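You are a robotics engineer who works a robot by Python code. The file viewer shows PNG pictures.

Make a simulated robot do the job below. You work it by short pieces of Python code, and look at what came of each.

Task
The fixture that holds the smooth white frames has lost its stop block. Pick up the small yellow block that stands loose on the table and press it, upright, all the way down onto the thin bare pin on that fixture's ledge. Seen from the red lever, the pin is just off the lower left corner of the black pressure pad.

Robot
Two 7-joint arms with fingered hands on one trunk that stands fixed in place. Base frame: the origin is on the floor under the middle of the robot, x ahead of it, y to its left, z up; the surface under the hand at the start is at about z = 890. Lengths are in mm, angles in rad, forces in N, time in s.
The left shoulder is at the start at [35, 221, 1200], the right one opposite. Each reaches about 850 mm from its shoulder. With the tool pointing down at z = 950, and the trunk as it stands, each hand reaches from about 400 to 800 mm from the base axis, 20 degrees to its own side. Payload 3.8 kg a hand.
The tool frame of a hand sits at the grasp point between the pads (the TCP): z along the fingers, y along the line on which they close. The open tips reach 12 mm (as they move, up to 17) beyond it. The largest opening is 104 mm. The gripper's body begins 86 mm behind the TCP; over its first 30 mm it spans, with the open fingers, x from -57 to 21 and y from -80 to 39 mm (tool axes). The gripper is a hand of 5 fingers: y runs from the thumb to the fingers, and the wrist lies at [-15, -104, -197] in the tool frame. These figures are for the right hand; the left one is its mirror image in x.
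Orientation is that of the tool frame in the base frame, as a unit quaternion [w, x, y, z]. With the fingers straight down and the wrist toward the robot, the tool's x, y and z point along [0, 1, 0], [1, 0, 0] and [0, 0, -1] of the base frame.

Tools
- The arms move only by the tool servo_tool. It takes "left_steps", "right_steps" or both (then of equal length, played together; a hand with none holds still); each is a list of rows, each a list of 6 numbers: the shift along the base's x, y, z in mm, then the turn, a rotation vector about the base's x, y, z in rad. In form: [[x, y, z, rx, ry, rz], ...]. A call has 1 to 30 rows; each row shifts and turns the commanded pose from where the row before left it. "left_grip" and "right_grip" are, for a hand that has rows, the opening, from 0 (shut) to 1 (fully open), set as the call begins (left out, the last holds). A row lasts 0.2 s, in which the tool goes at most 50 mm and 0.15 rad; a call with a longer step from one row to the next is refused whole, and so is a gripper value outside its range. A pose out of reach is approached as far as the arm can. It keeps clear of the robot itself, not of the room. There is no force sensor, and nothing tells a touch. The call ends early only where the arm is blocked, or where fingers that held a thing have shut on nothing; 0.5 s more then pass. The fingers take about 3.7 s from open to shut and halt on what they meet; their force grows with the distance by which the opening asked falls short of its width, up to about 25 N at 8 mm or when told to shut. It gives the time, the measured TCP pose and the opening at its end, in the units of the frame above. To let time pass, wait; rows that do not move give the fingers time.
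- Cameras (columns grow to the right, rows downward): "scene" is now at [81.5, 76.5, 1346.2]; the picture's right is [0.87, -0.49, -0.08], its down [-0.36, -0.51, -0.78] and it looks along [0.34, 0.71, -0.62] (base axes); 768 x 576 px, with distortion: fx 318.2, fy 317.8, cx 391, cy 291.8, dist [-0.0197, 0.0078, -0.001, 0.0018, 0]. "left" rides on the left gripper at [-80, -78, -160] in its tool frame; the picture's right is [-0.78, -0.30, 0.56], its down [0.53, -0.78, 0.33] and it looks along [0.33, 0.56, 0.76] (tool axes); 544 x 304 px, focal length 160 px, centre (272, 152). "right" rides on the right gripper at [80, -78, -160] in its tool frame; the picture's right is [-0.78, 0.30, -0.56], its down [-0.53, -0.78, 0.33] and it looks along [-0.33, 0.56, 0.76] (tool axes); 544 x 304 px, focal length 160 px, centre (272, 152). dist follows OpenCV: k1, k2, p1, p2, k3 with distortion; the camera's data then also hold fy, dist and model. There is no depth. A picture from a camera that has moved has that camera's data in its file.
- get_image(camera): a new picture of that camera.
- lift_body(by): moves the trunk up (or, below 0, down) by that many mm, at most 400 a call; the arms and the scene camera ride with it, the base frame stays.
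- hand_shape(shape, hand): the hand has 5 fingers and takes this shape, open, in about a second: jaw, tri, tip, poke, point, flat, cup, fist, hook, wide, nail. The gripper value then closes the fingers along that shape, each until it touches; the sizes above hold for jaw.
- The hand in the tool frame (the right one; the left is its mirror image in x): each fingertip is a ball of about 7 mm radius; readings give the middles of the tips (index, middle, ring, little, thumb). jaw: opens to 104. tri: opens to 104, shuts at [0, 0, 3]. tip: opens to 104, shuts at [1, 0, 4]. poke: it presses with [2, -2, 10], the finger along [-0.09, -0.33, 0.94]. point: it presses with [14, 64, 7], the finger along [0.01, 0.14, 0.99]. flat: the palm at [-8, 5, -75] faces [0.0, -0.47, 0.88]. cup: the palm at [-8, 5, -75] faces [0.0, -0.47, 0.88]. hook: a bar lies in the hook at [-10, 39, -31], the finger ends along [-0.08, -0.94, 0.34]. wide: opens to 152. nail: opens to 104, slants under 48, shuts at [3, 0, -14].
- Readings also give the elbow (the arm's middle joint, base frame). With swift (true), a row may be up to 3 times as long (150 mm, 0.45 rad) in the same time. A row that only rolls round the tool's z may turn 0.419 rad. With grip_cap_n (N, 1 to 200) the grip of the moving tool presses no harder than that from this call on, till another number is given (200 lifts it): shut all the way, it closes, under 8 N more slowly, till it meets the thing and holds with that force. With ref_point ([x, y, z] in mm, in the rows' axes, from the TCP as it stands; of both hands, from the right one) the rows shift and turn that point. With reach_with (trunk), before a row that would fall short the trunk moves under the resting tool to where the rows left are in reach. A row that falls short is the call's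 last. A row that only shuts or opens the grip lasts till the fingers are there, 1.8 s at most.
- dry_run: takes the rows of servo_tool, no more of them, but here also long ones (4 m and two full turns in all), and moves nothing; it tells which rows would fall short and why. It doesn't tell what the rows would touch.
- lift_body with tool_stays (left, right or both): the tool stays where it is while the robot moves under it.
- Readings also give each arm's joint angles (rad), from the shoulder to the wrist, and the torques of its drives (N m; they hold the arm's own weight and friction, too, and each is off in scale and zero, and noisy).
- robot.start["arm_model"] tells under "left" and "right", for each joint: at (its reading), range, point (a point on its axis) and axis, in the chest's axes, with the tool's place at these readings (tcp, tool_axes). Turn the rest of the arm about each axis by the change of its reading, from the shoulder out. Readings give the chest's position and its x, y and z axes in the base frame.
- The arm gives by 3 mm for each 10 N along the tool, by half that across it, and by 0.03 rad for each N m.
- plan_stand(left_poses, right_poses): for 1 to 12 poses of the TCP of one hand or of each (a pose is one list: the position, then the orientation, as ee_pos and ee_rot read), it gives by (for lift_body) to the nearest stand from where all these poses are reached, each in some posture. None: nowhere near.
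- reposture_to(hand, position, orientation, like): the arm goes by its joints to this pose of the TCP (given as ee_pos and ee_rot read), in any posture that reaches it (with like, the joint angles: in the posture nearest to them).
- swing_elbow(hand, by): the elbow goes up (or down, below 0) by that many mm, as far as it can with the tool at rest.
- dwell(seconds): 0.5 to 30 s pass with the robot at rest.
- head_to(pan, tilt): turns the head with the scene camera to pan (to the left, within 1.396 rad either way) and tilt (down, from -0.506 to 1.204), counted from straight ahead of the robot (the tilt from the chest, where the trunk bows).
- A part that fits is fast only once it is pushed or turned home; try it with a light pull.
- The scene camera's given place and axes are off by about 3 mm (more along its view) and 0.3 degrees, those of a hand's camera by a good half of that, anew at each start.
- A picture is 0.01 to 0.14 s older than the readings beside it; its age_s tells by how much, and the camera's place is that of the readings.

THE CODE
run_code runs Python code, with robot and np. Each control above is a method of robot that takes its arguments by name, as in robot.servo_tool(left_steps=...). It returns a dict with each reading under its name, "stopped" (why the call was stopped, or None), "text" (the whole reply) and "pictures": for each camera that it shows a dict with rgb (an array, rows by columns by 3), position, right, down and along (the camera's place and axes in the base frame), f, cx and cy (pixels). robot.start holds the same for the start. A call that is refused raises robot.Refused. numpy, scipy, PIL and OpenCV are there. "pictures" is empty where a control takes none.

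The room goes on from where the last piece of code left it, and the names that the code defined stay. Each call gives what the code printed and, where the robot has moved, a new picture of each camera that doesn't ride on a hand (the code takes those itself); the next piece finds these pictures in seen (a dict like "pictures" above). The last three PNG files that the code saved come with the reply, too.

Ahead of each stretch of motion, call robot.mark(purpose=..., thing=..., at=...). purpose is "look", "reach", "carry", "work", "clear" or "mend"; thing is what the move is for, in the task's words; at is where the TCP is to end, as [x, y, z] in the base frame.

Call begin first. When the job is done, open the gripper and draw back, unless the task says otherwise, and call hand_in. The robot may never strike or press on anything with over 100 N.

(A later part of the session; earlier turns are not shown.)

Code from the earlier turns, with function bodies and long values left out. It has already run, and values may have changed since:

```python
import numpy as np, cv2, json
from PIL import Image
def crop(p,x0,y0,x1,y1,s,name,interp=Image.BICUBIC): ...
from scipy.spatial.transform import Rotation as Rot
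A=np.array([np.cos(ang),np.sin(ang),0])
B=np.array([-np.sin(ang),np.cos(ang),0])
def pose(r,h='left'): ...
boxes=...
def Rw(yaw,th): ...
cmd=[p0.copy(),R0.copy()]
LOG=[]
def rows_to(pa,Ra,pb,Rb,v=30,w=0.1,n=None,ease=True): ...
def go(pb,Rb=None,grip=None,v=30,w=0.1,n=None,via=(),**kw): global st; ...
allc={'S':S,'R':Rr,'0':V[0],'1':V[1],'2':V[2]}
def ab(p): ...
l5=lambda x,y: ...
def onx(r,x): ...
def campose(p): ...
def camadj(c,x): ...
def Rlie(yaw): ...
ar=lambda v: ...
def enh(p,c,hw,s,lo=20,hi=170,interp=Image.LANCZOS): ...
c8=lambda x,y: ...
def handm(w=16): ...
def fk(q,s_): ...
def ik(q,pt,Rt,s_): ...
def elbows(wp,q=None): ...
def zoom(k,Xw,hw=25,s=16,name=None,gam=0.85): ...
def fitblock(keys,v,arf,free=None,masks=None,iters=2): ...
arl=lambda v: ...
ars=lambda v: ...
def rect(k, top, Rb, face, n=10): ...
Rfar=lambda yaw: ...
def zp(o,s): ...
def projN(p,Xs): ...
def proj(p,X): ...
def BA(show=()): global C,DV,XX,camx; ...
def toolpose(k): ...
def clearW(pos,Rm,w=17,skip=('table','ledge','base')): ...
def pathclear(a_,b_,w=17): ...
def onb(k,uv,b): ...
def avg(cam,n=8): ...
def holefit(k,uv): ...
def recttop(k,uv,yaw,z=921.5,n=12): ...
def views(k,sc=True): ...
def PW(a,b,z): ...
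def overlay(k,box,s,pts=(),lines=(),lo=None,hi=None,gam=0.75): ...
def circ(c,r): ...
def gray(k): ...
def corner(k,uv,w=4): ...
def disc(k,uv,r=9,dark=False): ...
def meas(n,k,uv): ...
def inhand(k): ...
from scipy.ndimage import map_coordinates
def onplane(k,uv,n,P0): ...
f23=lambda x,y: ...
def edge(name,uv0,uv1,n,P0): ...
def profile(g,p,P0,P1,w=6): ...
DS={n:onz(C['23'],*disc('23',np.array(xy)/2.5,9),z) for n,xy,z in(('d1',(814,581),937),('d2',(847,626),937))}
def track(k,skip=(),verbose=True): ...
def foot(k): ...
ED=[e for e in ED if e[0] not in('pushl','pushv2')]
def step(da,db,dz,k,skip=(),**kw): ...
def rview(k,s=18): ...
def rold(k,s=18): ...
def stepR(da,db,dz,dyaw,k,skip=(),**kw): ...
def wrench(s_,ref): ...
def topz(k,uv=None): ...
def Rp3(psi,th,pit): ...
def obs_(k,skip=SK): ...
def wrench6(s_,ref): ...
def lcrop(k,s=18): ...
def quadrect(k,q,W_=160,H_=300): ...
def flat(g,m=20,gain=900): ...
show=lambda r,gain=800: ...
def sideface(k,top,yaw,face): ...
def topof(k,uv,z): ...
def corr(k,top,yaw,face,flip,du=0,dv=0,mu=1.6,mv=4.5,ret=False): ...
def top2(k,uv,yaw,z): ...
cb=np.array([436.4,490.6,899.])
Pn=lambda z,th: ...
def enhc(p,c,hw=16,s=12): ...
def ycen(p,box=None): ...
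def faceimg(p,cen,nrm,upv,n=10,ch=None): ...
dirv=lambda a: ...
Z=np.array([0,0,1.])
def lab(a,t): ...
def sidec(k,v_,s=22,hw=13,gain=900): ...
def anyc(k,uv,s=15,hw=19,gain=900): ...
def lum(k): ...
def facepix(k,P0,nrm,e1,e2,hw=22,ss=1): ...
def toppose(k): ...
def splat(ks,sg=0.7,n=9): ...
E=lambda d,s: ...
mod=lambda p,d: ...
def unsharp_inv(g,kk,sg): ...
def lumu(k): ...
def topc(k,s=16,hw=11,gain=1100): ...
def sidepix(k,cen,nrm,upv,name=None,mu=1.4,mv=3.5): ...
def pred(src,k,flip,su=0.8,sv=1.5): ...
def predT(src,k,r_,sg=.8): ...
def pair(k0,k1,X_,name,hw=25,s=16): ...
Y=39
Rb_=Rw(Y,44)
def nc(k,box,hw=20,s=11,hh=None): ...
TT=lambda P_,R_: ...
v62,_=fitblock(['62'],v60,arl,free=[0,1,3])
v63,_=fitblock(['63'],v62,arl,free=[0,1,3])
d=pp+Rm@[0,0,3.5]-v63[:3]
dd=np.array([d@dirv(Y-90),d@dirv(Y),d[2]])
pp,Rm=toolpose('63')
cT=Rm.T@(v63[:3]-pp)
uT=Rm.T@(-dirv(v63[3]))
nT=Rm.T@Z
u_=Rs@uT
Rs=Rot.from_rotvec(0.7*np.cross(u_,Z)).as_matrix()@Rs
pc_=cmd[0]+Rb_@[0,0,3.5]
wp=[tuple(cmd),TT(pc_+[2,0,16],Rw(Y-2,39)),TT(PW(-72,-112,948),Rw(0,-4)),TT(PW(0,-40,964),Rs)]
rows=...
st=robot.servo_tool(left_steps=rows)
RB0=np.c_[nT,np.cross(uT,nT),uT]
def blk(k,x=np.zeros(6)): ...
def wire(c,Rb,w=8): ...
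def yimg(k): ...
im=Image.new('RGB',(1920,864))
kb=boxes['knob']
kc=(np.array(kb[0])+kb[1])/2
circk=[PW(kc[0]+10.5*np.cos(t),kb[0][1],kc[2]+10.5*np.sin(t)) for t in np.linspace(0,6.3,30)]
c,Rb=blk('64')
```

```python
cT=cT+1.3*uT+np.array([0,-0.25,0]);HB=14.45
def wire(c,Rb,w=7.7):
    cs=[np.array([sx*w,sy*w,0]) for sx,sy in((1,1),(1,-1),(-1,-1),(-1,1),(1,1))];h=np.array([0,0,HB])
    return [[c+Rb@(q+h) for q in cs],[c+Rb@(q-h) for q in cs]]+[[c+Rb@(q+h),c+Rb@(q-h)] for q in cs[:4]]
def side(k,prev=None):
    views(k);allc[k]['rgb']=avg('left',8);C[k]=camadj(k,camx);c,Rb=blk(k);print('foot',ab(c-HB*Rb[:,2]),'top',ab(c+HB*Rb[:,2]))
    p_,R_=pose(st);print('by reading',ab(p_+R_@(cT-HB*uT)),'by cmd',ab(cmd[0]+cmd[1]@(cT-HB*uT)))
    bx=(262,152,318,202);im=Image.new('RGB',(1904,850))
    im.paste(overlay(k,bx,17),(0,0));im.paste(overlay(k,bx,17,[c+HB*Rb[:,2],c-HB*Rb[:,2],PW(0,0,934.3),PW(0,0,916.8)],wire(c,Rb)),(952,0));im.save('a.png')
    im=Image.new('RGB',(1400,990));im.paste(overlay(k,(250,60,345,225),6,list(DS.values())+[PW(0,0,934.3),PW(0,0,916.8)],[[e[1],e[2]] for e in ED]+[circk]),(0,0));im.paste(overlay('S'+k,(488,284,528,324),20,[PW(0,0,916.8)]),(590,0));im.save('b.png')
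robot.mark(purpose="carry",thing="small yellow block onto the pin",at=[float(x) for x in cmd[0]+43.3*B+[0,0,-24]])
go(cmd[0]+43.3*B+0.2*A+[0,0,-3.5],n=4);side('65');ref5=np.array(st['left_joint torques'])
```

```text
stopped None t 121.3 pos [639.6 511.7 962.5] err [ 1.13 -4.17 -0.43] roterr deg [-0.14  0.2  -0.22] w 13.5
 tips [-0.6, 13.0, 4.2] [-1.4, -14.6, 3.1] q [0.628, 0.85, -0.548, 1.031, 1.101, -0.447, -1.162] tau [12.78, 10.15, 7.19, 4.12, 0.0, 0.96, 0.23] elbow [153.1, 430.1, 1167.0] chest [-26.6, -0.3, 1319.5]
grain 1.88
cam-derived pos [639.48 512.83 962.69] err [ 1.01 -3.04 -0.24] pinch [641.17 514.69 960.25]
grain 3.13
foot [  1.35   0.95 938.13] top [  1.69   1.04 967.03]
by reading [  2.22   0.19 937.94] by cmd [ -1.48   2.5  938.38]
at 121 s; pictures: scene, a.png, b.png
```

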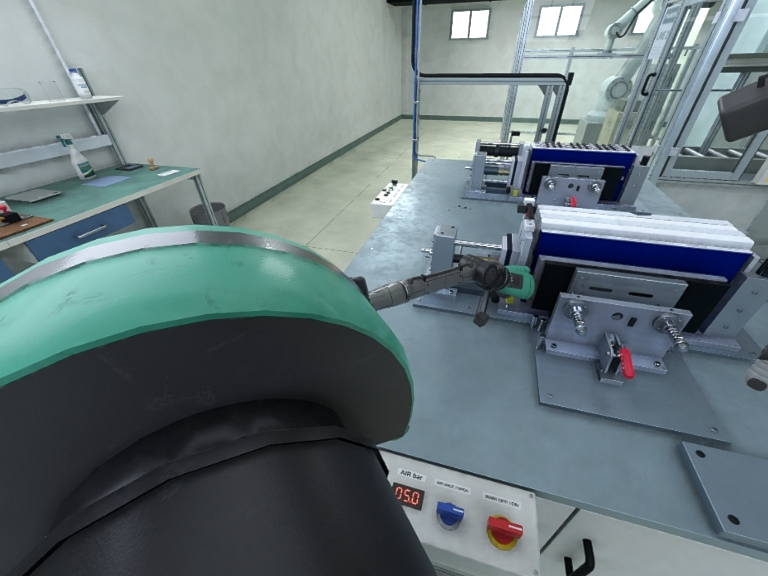

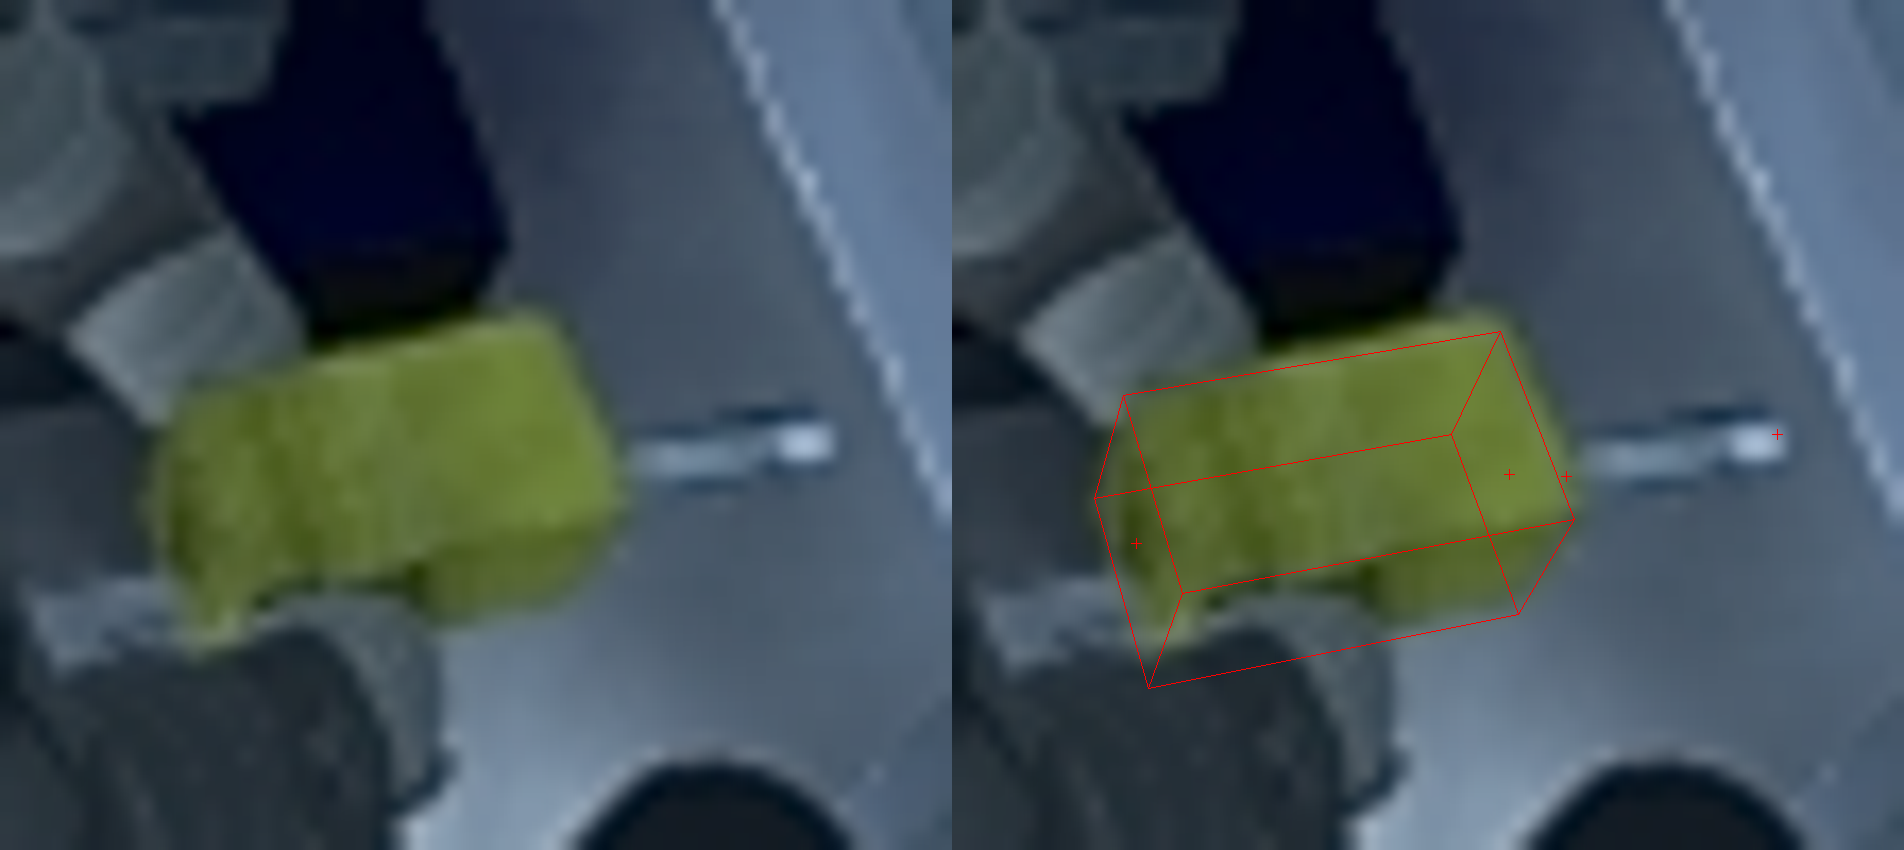

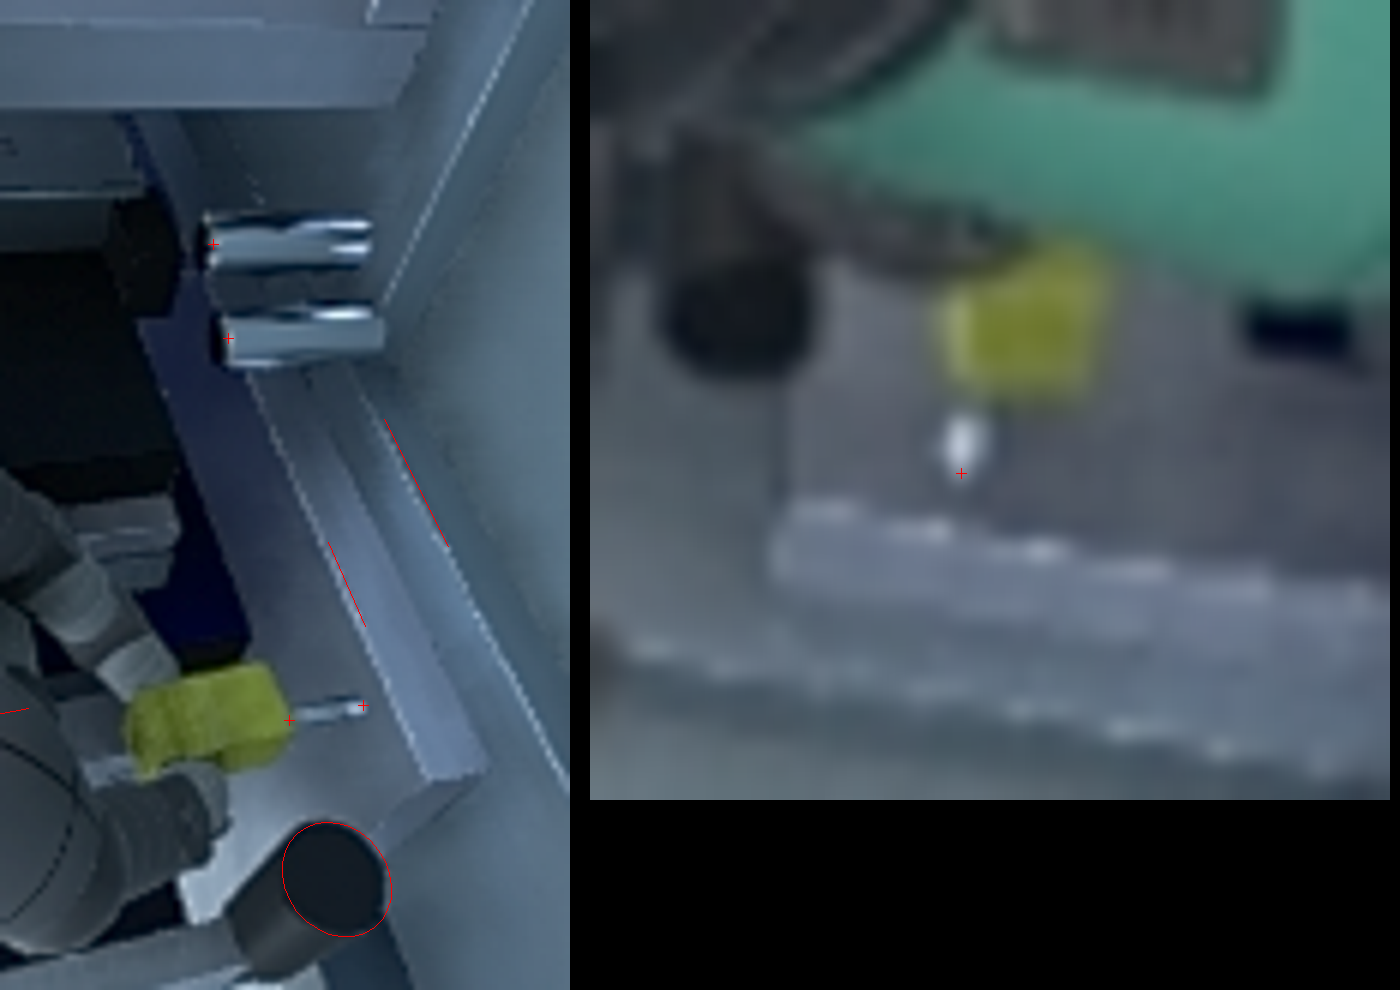

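```python
allc['S65']['rgb']=avg('scene',6);C['S65']=camadj('S65',camx);allc['R65']['rgb']=avg('right',6);C['R65']=camadj('R65',camx)
c,Rb=blk('65');im=Image.new('RGB',(1800,1200));W_=wire(c,Rb)+[[PW(0,0,916.8),PW(0,0,934.3)],circk]
bx=(496,291,520,315)
im.paste(overlay('S65',bx,25),(0,0));im.paste(overlay('S65',bx,25,lines=W_),(600,0))
g=lum('S65');im.paste(crop(np.clip((g-50)*3,0,255).astype(np.uint8),*bx,25,None),(1200,0))
u,v=proj(C['R65'],PW(0,0,932)).astype(int);bx=(u-15,v-15,u+15,v+15)
im.paste(overlay('R65',bx,20),(0,600));im.paste(overlay('R65',bx,20,lines=W_),(600,600));im.save('a.png')
# knob face edge fit and post centres in both hand pictures
def knobuv(k):
    g=lum(k);c0=proj(C[k],PW(kc[0],kb[0][1],kc[2]));q=projN(C[k],circk[:-1]);e=[];N=[]
    for p_ in q:
        n_=(p_-c0)/np.linalg.norm(p_-c0);s=np.arange(-2.5,2.5,.1);pr=map_coordinates(g,[(p_[1]+s*n_[1]-.5),(p_[0]+s*n_[0]-.5)],order=3);d_=np.gradient(pr)
        if d_.max()>0.5: e.append(s[np.argmax(d_)]);N.append([*n_,1])
    x=np.linalg.lstsq(np.array(N),np.array(e),rcond=None)[0];return x
for k in('64','65'): print(k,'knob offset px, radius',knobuv(k))
im=Image.new('RGB',(1600,1000))
for i,k in enumerate(('64','65')):
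    u,v=proj(C[k],(DS['d1']+DS['d2'])/2).astype(int);cs=[[X_+5.9*dirv(t) for t in range(0,361,20)] for X_ in DS.values()]
    im.paste(overlay(k,(u-12,v-20,u+20,v+20),25,list(DS.values()),cs),(800*i,0))
im.save('b.png')
```

```text
grain 0.68
grain 4.34
64 knob offset px, radius [ 0.35 -0.54  0.24]
65 knob offset px, radius [-0.91 -0.18  0.07]
at 121 s; pictures: a.png, b.png
```

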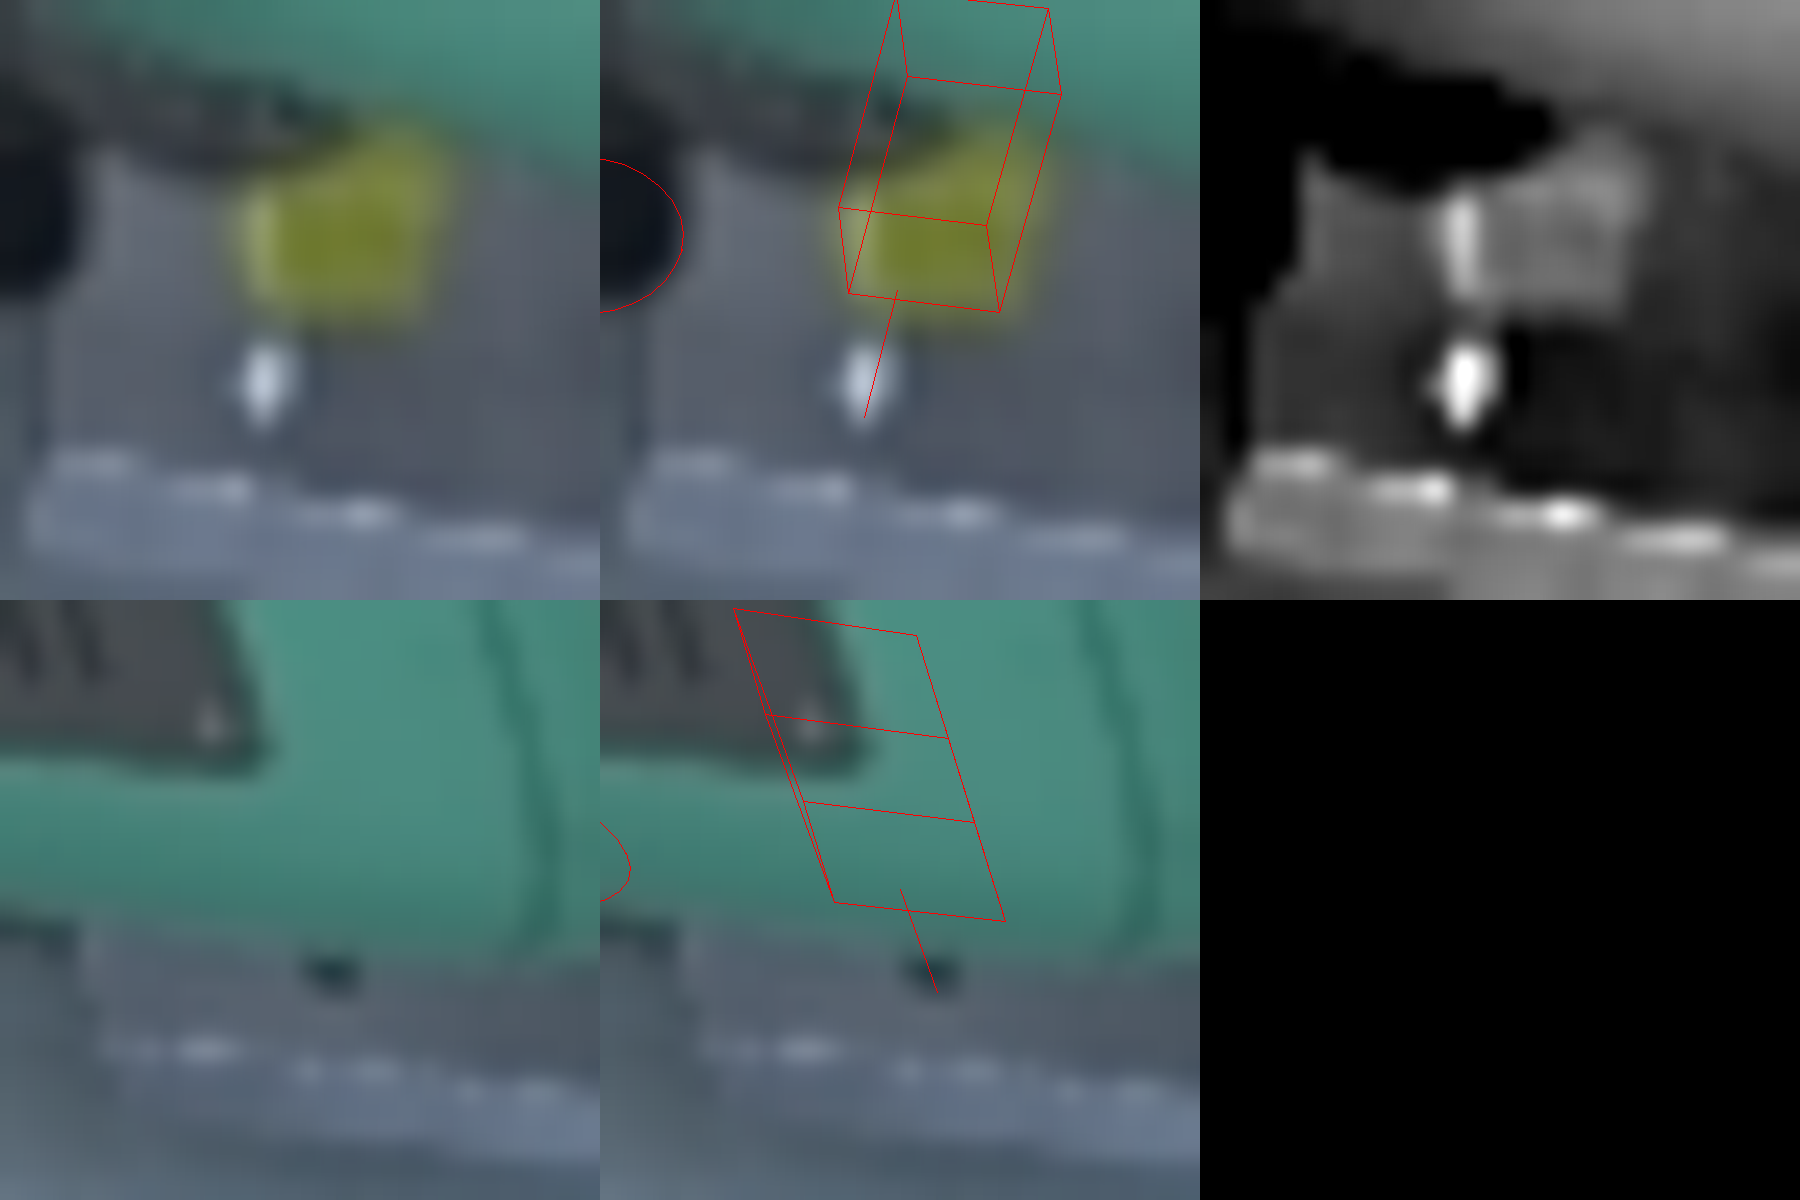

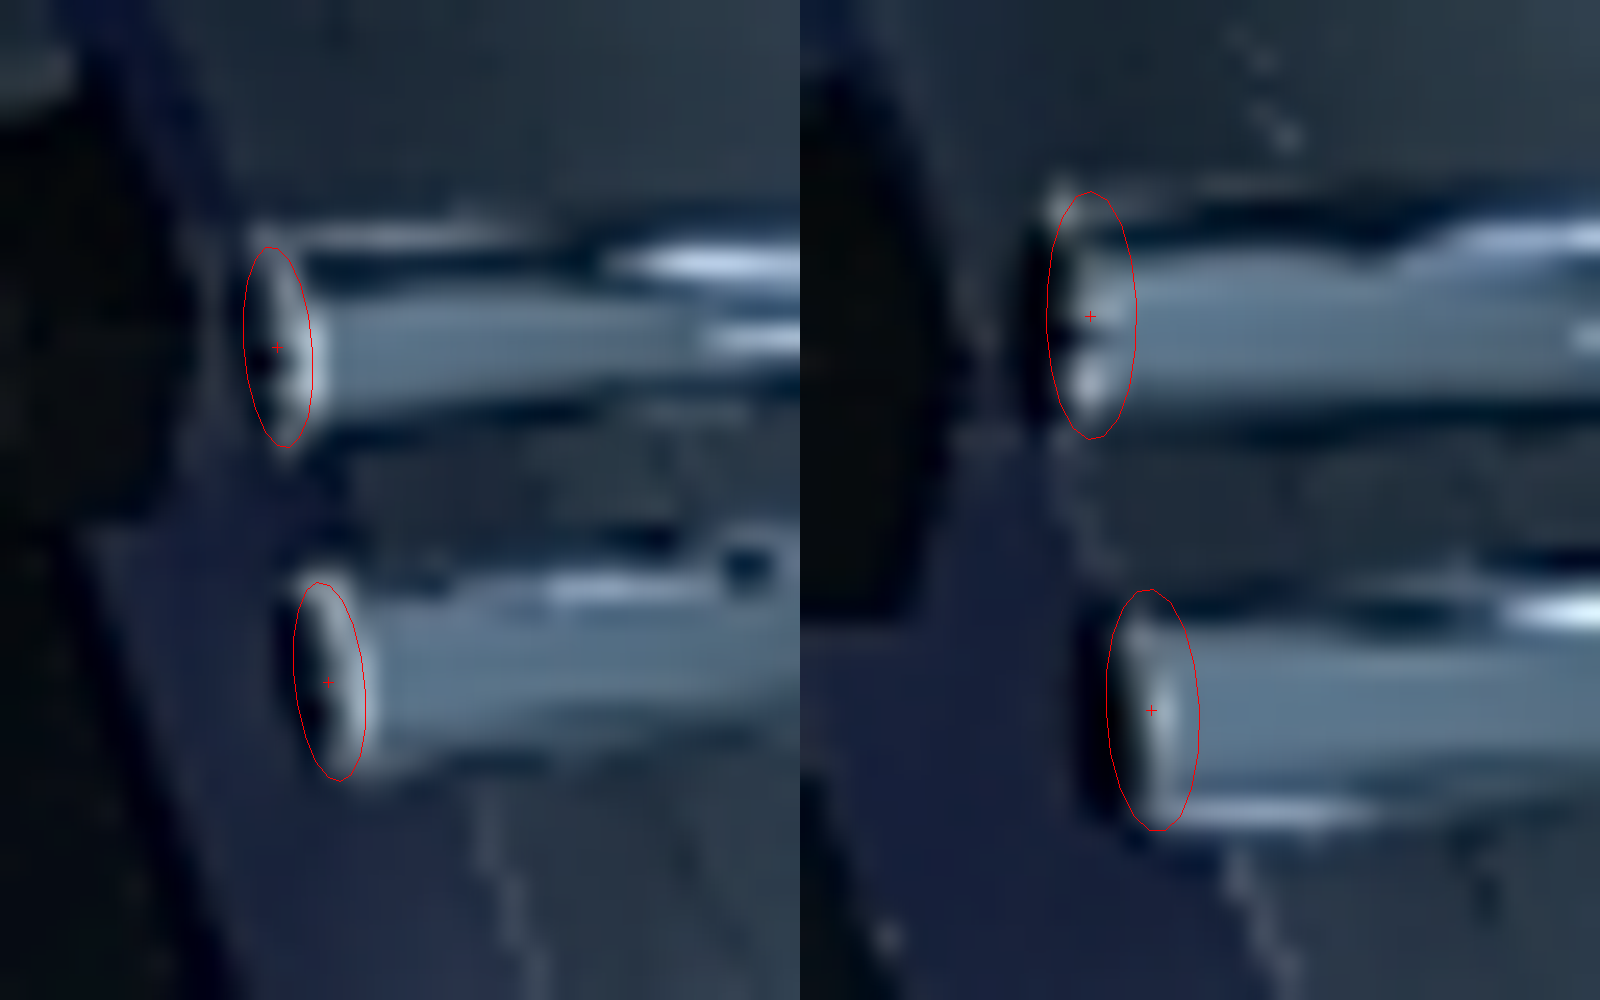

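```python
robot.mark(purpose="work",thing="press the yellow block down onto the pin",at=[float(x) for x in cmd[0]-1.4*A-0.6*B+[0,0,-20]])
p1=cmd[0]-1.4*A-0.6*B+[0,0,-1.5]
go(p1+[0,0,-7.5],via=[(p1,cmd[1])],v=2.6);side('66');print(wrench(st,ref5))
```

```text
stopped None t 122.4 pos [637.6 514.8 953.8] err [ 0.56 -1.62 -0.13] roterr deg [-0.14  0.2  -0.22] w 13.5
 tips [-0.6, 13.0, 4.2] [-1.4, -14.6, 3.1] q [0.621, 0.843, -0.55, 1.012, 1.122, -0.428, -1.189] tau [11.88, 9.41, 6.75, 3.89, 0.08, 1.13, 0.15] elbow [151.6, 427.4, 1163.5] chest [-26.5, -0.3, 1319.5]
grain 2.15
cam-derived pos [637.38 513.57 953.47] err [ 0.34 -2.84 -0.46] pinch [639.08 515.42 951.03]
grain 2.95
foot [ -0.65  -0.   928.91] top [ -0.33   0.13 957.81]
by reading [ -1.37   1.03 929.24] by cmd [ -2.88   1.9  929.38]
[ 5.    1.08 -3.32]
at 122 s; pictures: scene, a.png, b.png
```

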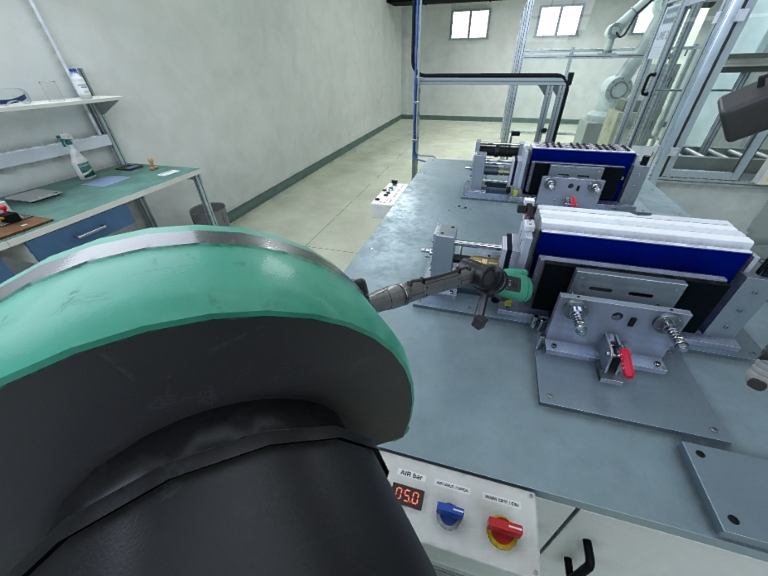

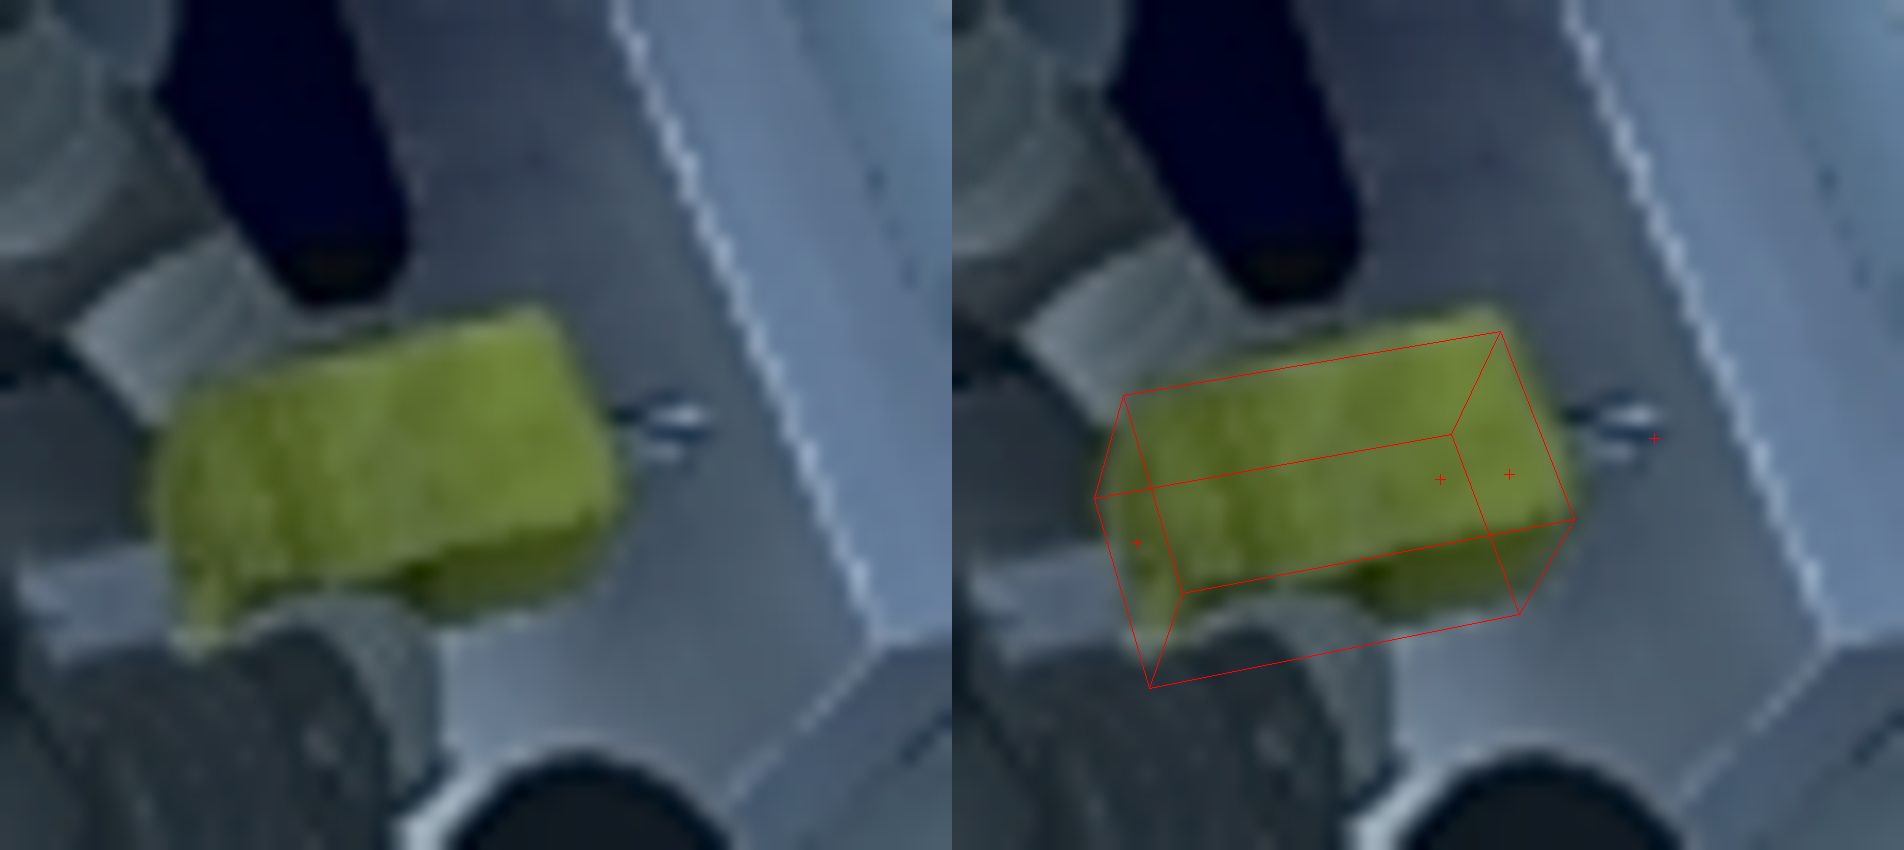

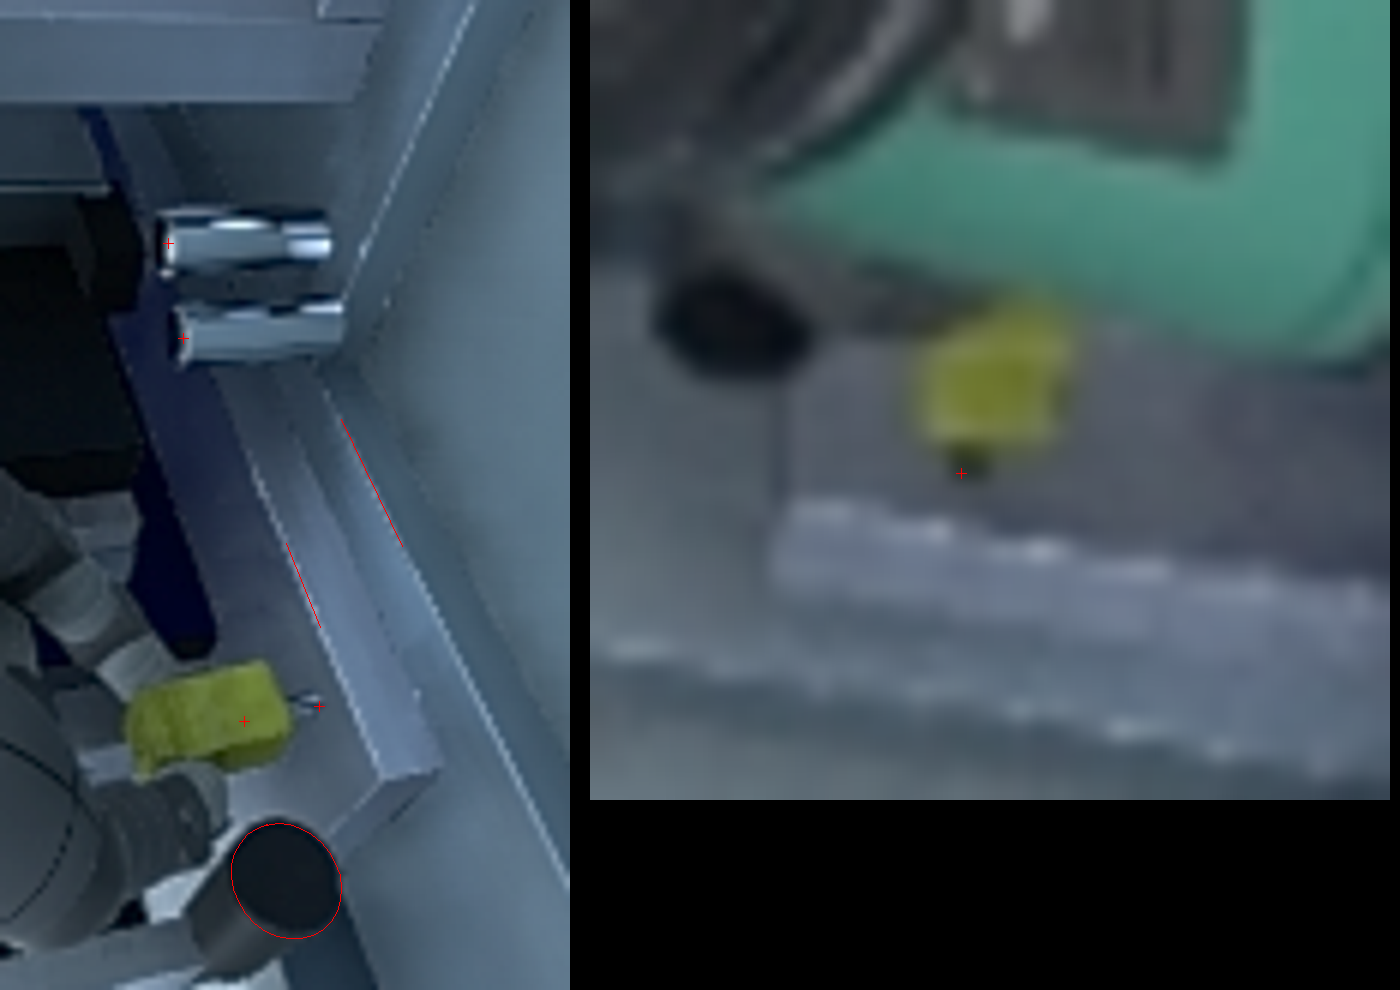

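```python
ref5=np.array(st['left_joint torques'])
go(cmd[0]+0.8*A+[0,0,-15],n=5,grip=0.0,grip_cap_n=10);side('67');print(wrench(st,ref5),knobuv('67'))
```

```text
stopped None t 124.1 pos [637.5 513.1 943.1] err [-0.12 -2.76  4.17] roterr deg [-0.02 -0.19 -0.08] w 12.2
 tips [-0.6, 13.0, 4.2] [-0.1, -15.0, 3.1] q [0.62, 0.822, -0.553, 0.976, 1.15, -0.4, -1.234] tau [7.9, 9.77, 4.89, 1.95, -0.13, 0.08, 0.23] elbow [152.3, 425.1, 1160.9] chest [-26.4, -0.3, 1318.6]
grain 3.63
cam-derived pos [637.15 513.65 943.06] err [-0.47 -2.21  4.13] pinch [638.86 515.5  940.64]
grain 2.95
foot [ -0.81   0.04 918.51] top [ -0.56  -0.01 947.41]
by reading [ -0.18  -0.12 918.55] by cmd [ -2.08   1.9  914.38]
[-2.84  1.06 -4.35] [-0.11  0.07 -0.13]
at 124 s; pictures: scene, a.png, b.png
```

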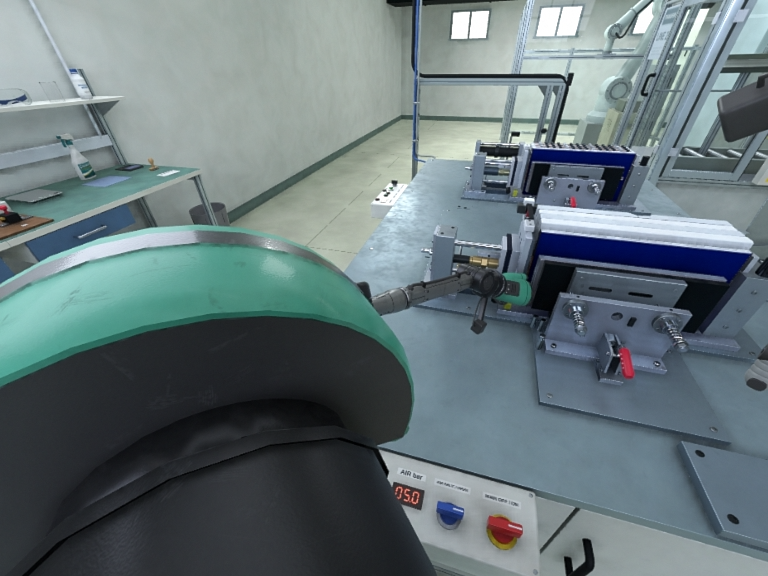

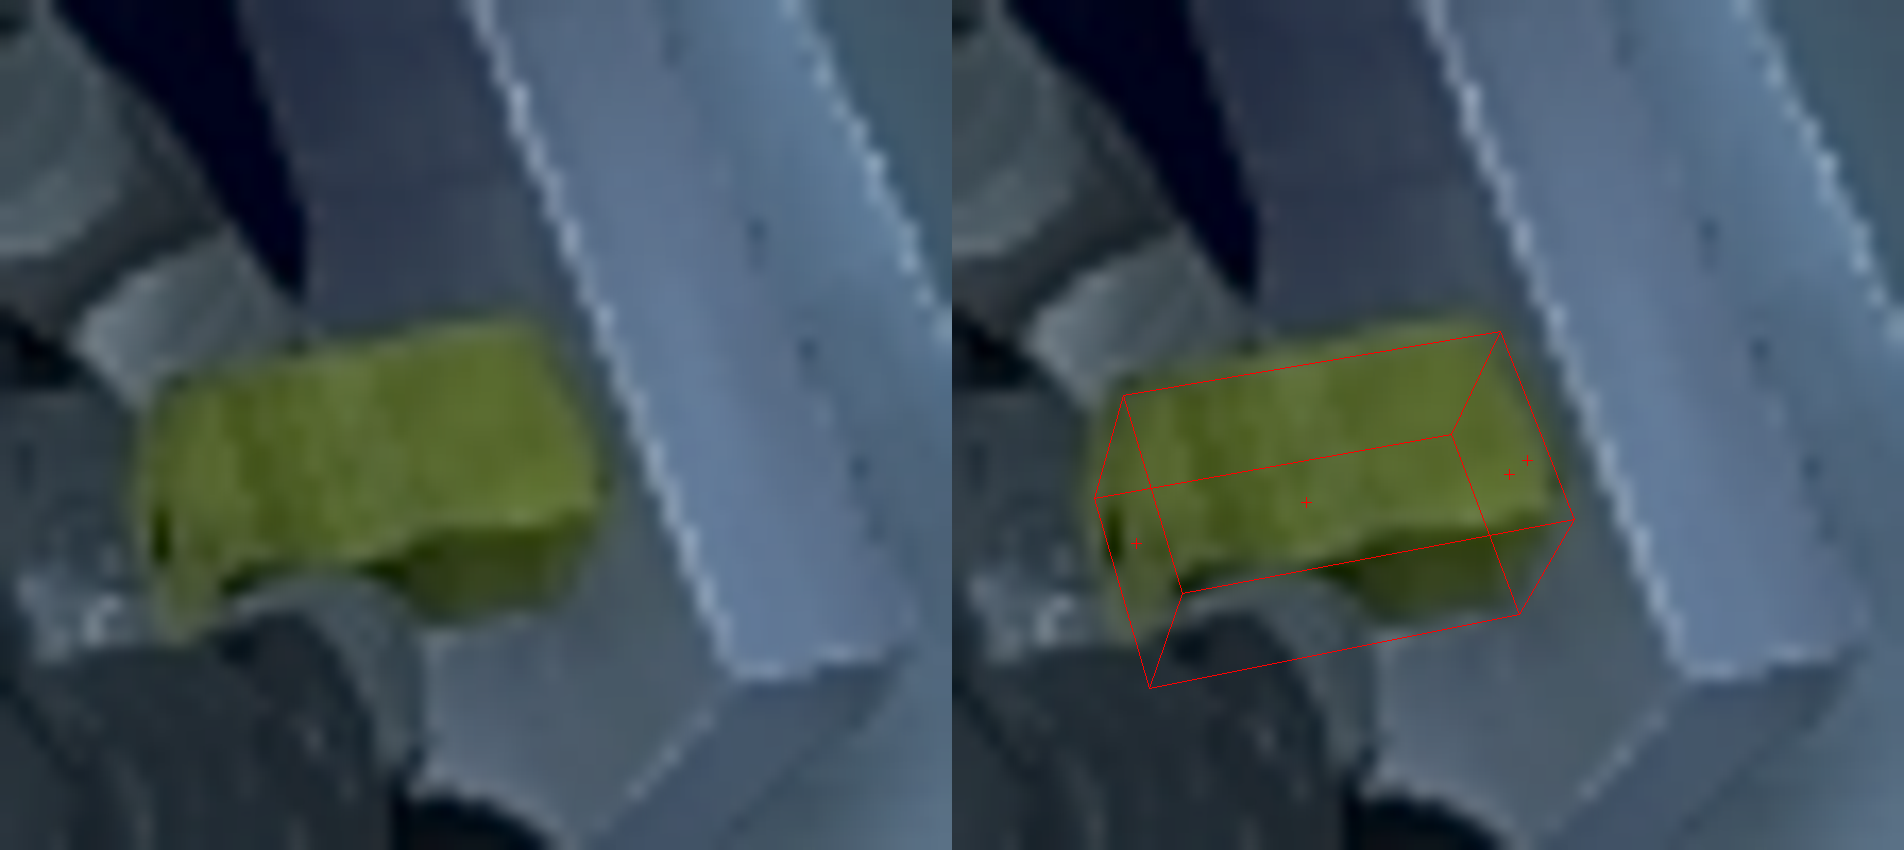

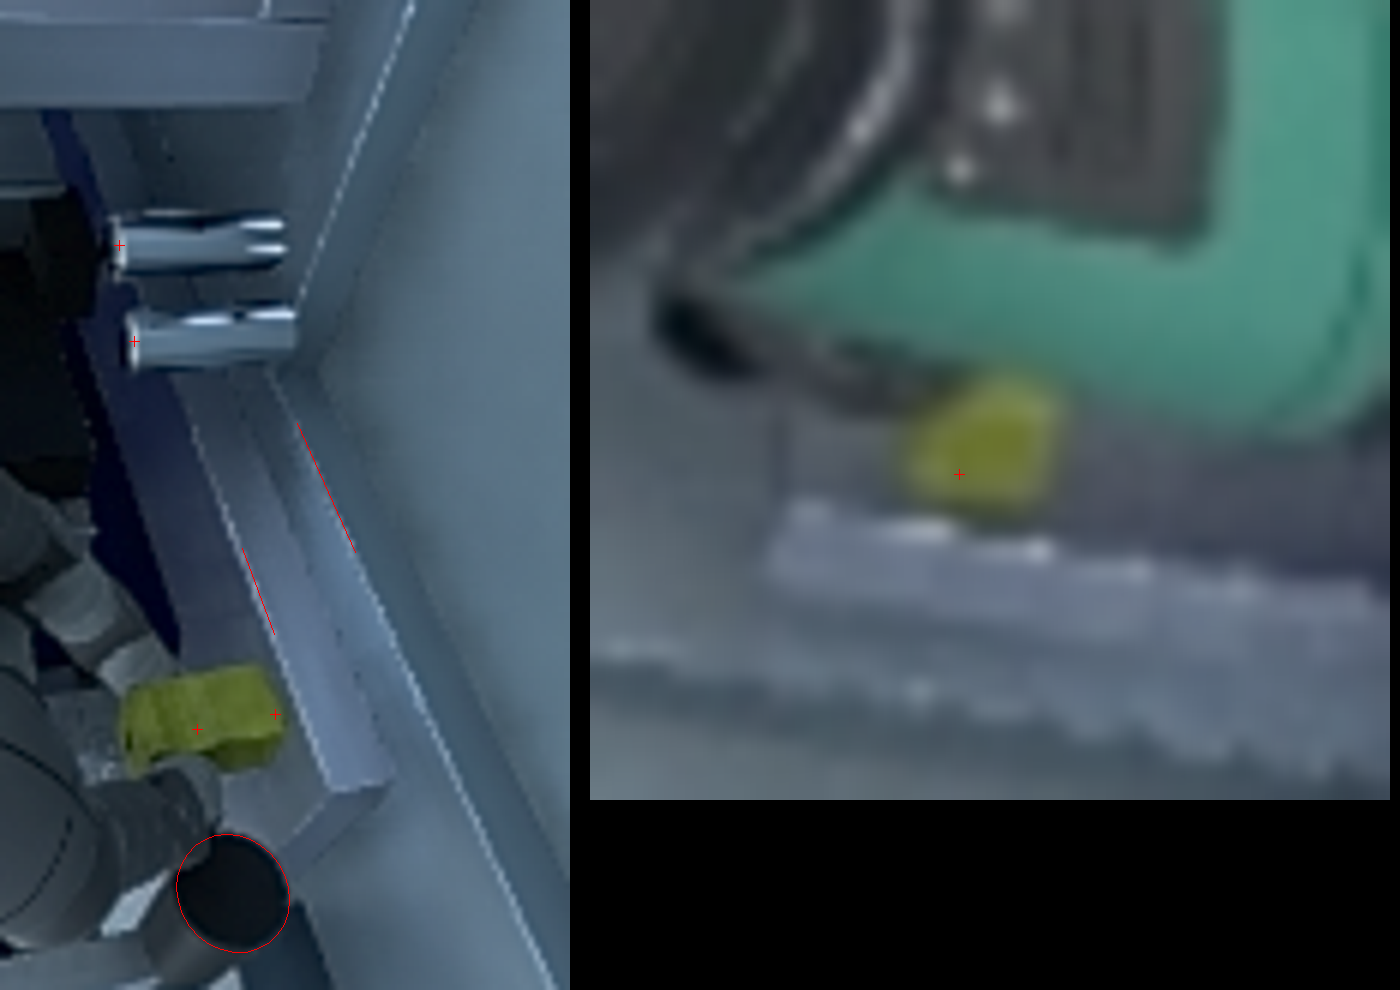

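```python
tg=cmd[0]+[0,0,6.5]+1.5*A
robot.mark(purpose="work",thing="yellow block: let go on the pin before pressing its top",at=[float(x) for x in tg])
go(cmd[0]+[0,0,5],n=1)
go(tg,n=3,grip=0.2)
print(st['left_grip_width'])
side('68');print(wrench(st,ref5),knobuv('68'))
```

```text
stopped None t 124.8 pos [637.4 513.2 943.6] err [-0.22 -2.66 -0.33] roterr deg [-0.14  0.2  -0.22] w 13.3
 tips [-0.6, 13.0, 4.2] [-0.6, -14.1, 2.4] q [0.62, 0.827, -0.553, 0.984, 1.141, -0.41, -1.222] tau [11.6, 9.96, 6.4, 3.19, 0.08, 0.83, 0.11] elbow [153.2, 425.5, 1162.6] chest [-24.9, 0.4, 1319.3]
stopped None t 126.5 pos [639.1 511.6 946.5] err [ 0.4  -3.22  1.07] roterr deg [-0.18  0.18 -0.12] w 22.6
 tips [0.2, 16.7, 3.8] [-1.1, -16.4, 2.4] q [0.625, 0.824, -0.553, 0.986, 1.129, -0.414, -1.21] tau [12.46, 10.92, 6.85, 2.77, -0.16, 0.99, 0.05] elbow [154.6, 424.0, 1161.2] chest [-24.7, 0.1, 1319.3]
22.6
grain 1.22
cam-derived pos [639.21 510.93 945.1 ] err [ 0.51 -3.89 -0.33] pinch [640.9  512.78 942.66]
grain 3.36
foot [  2.49  -0.62 920.54] top [  2.82  -0.51 949.44]
by reading [  1.95  -0.24 921.94] by cmd [ -0.58   1.9  920.88]
[-1.25  2.16  0.02] [ 0.56 -0.8  -0.39]
at 127 s; pictures: scene, a.png, b.png
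```

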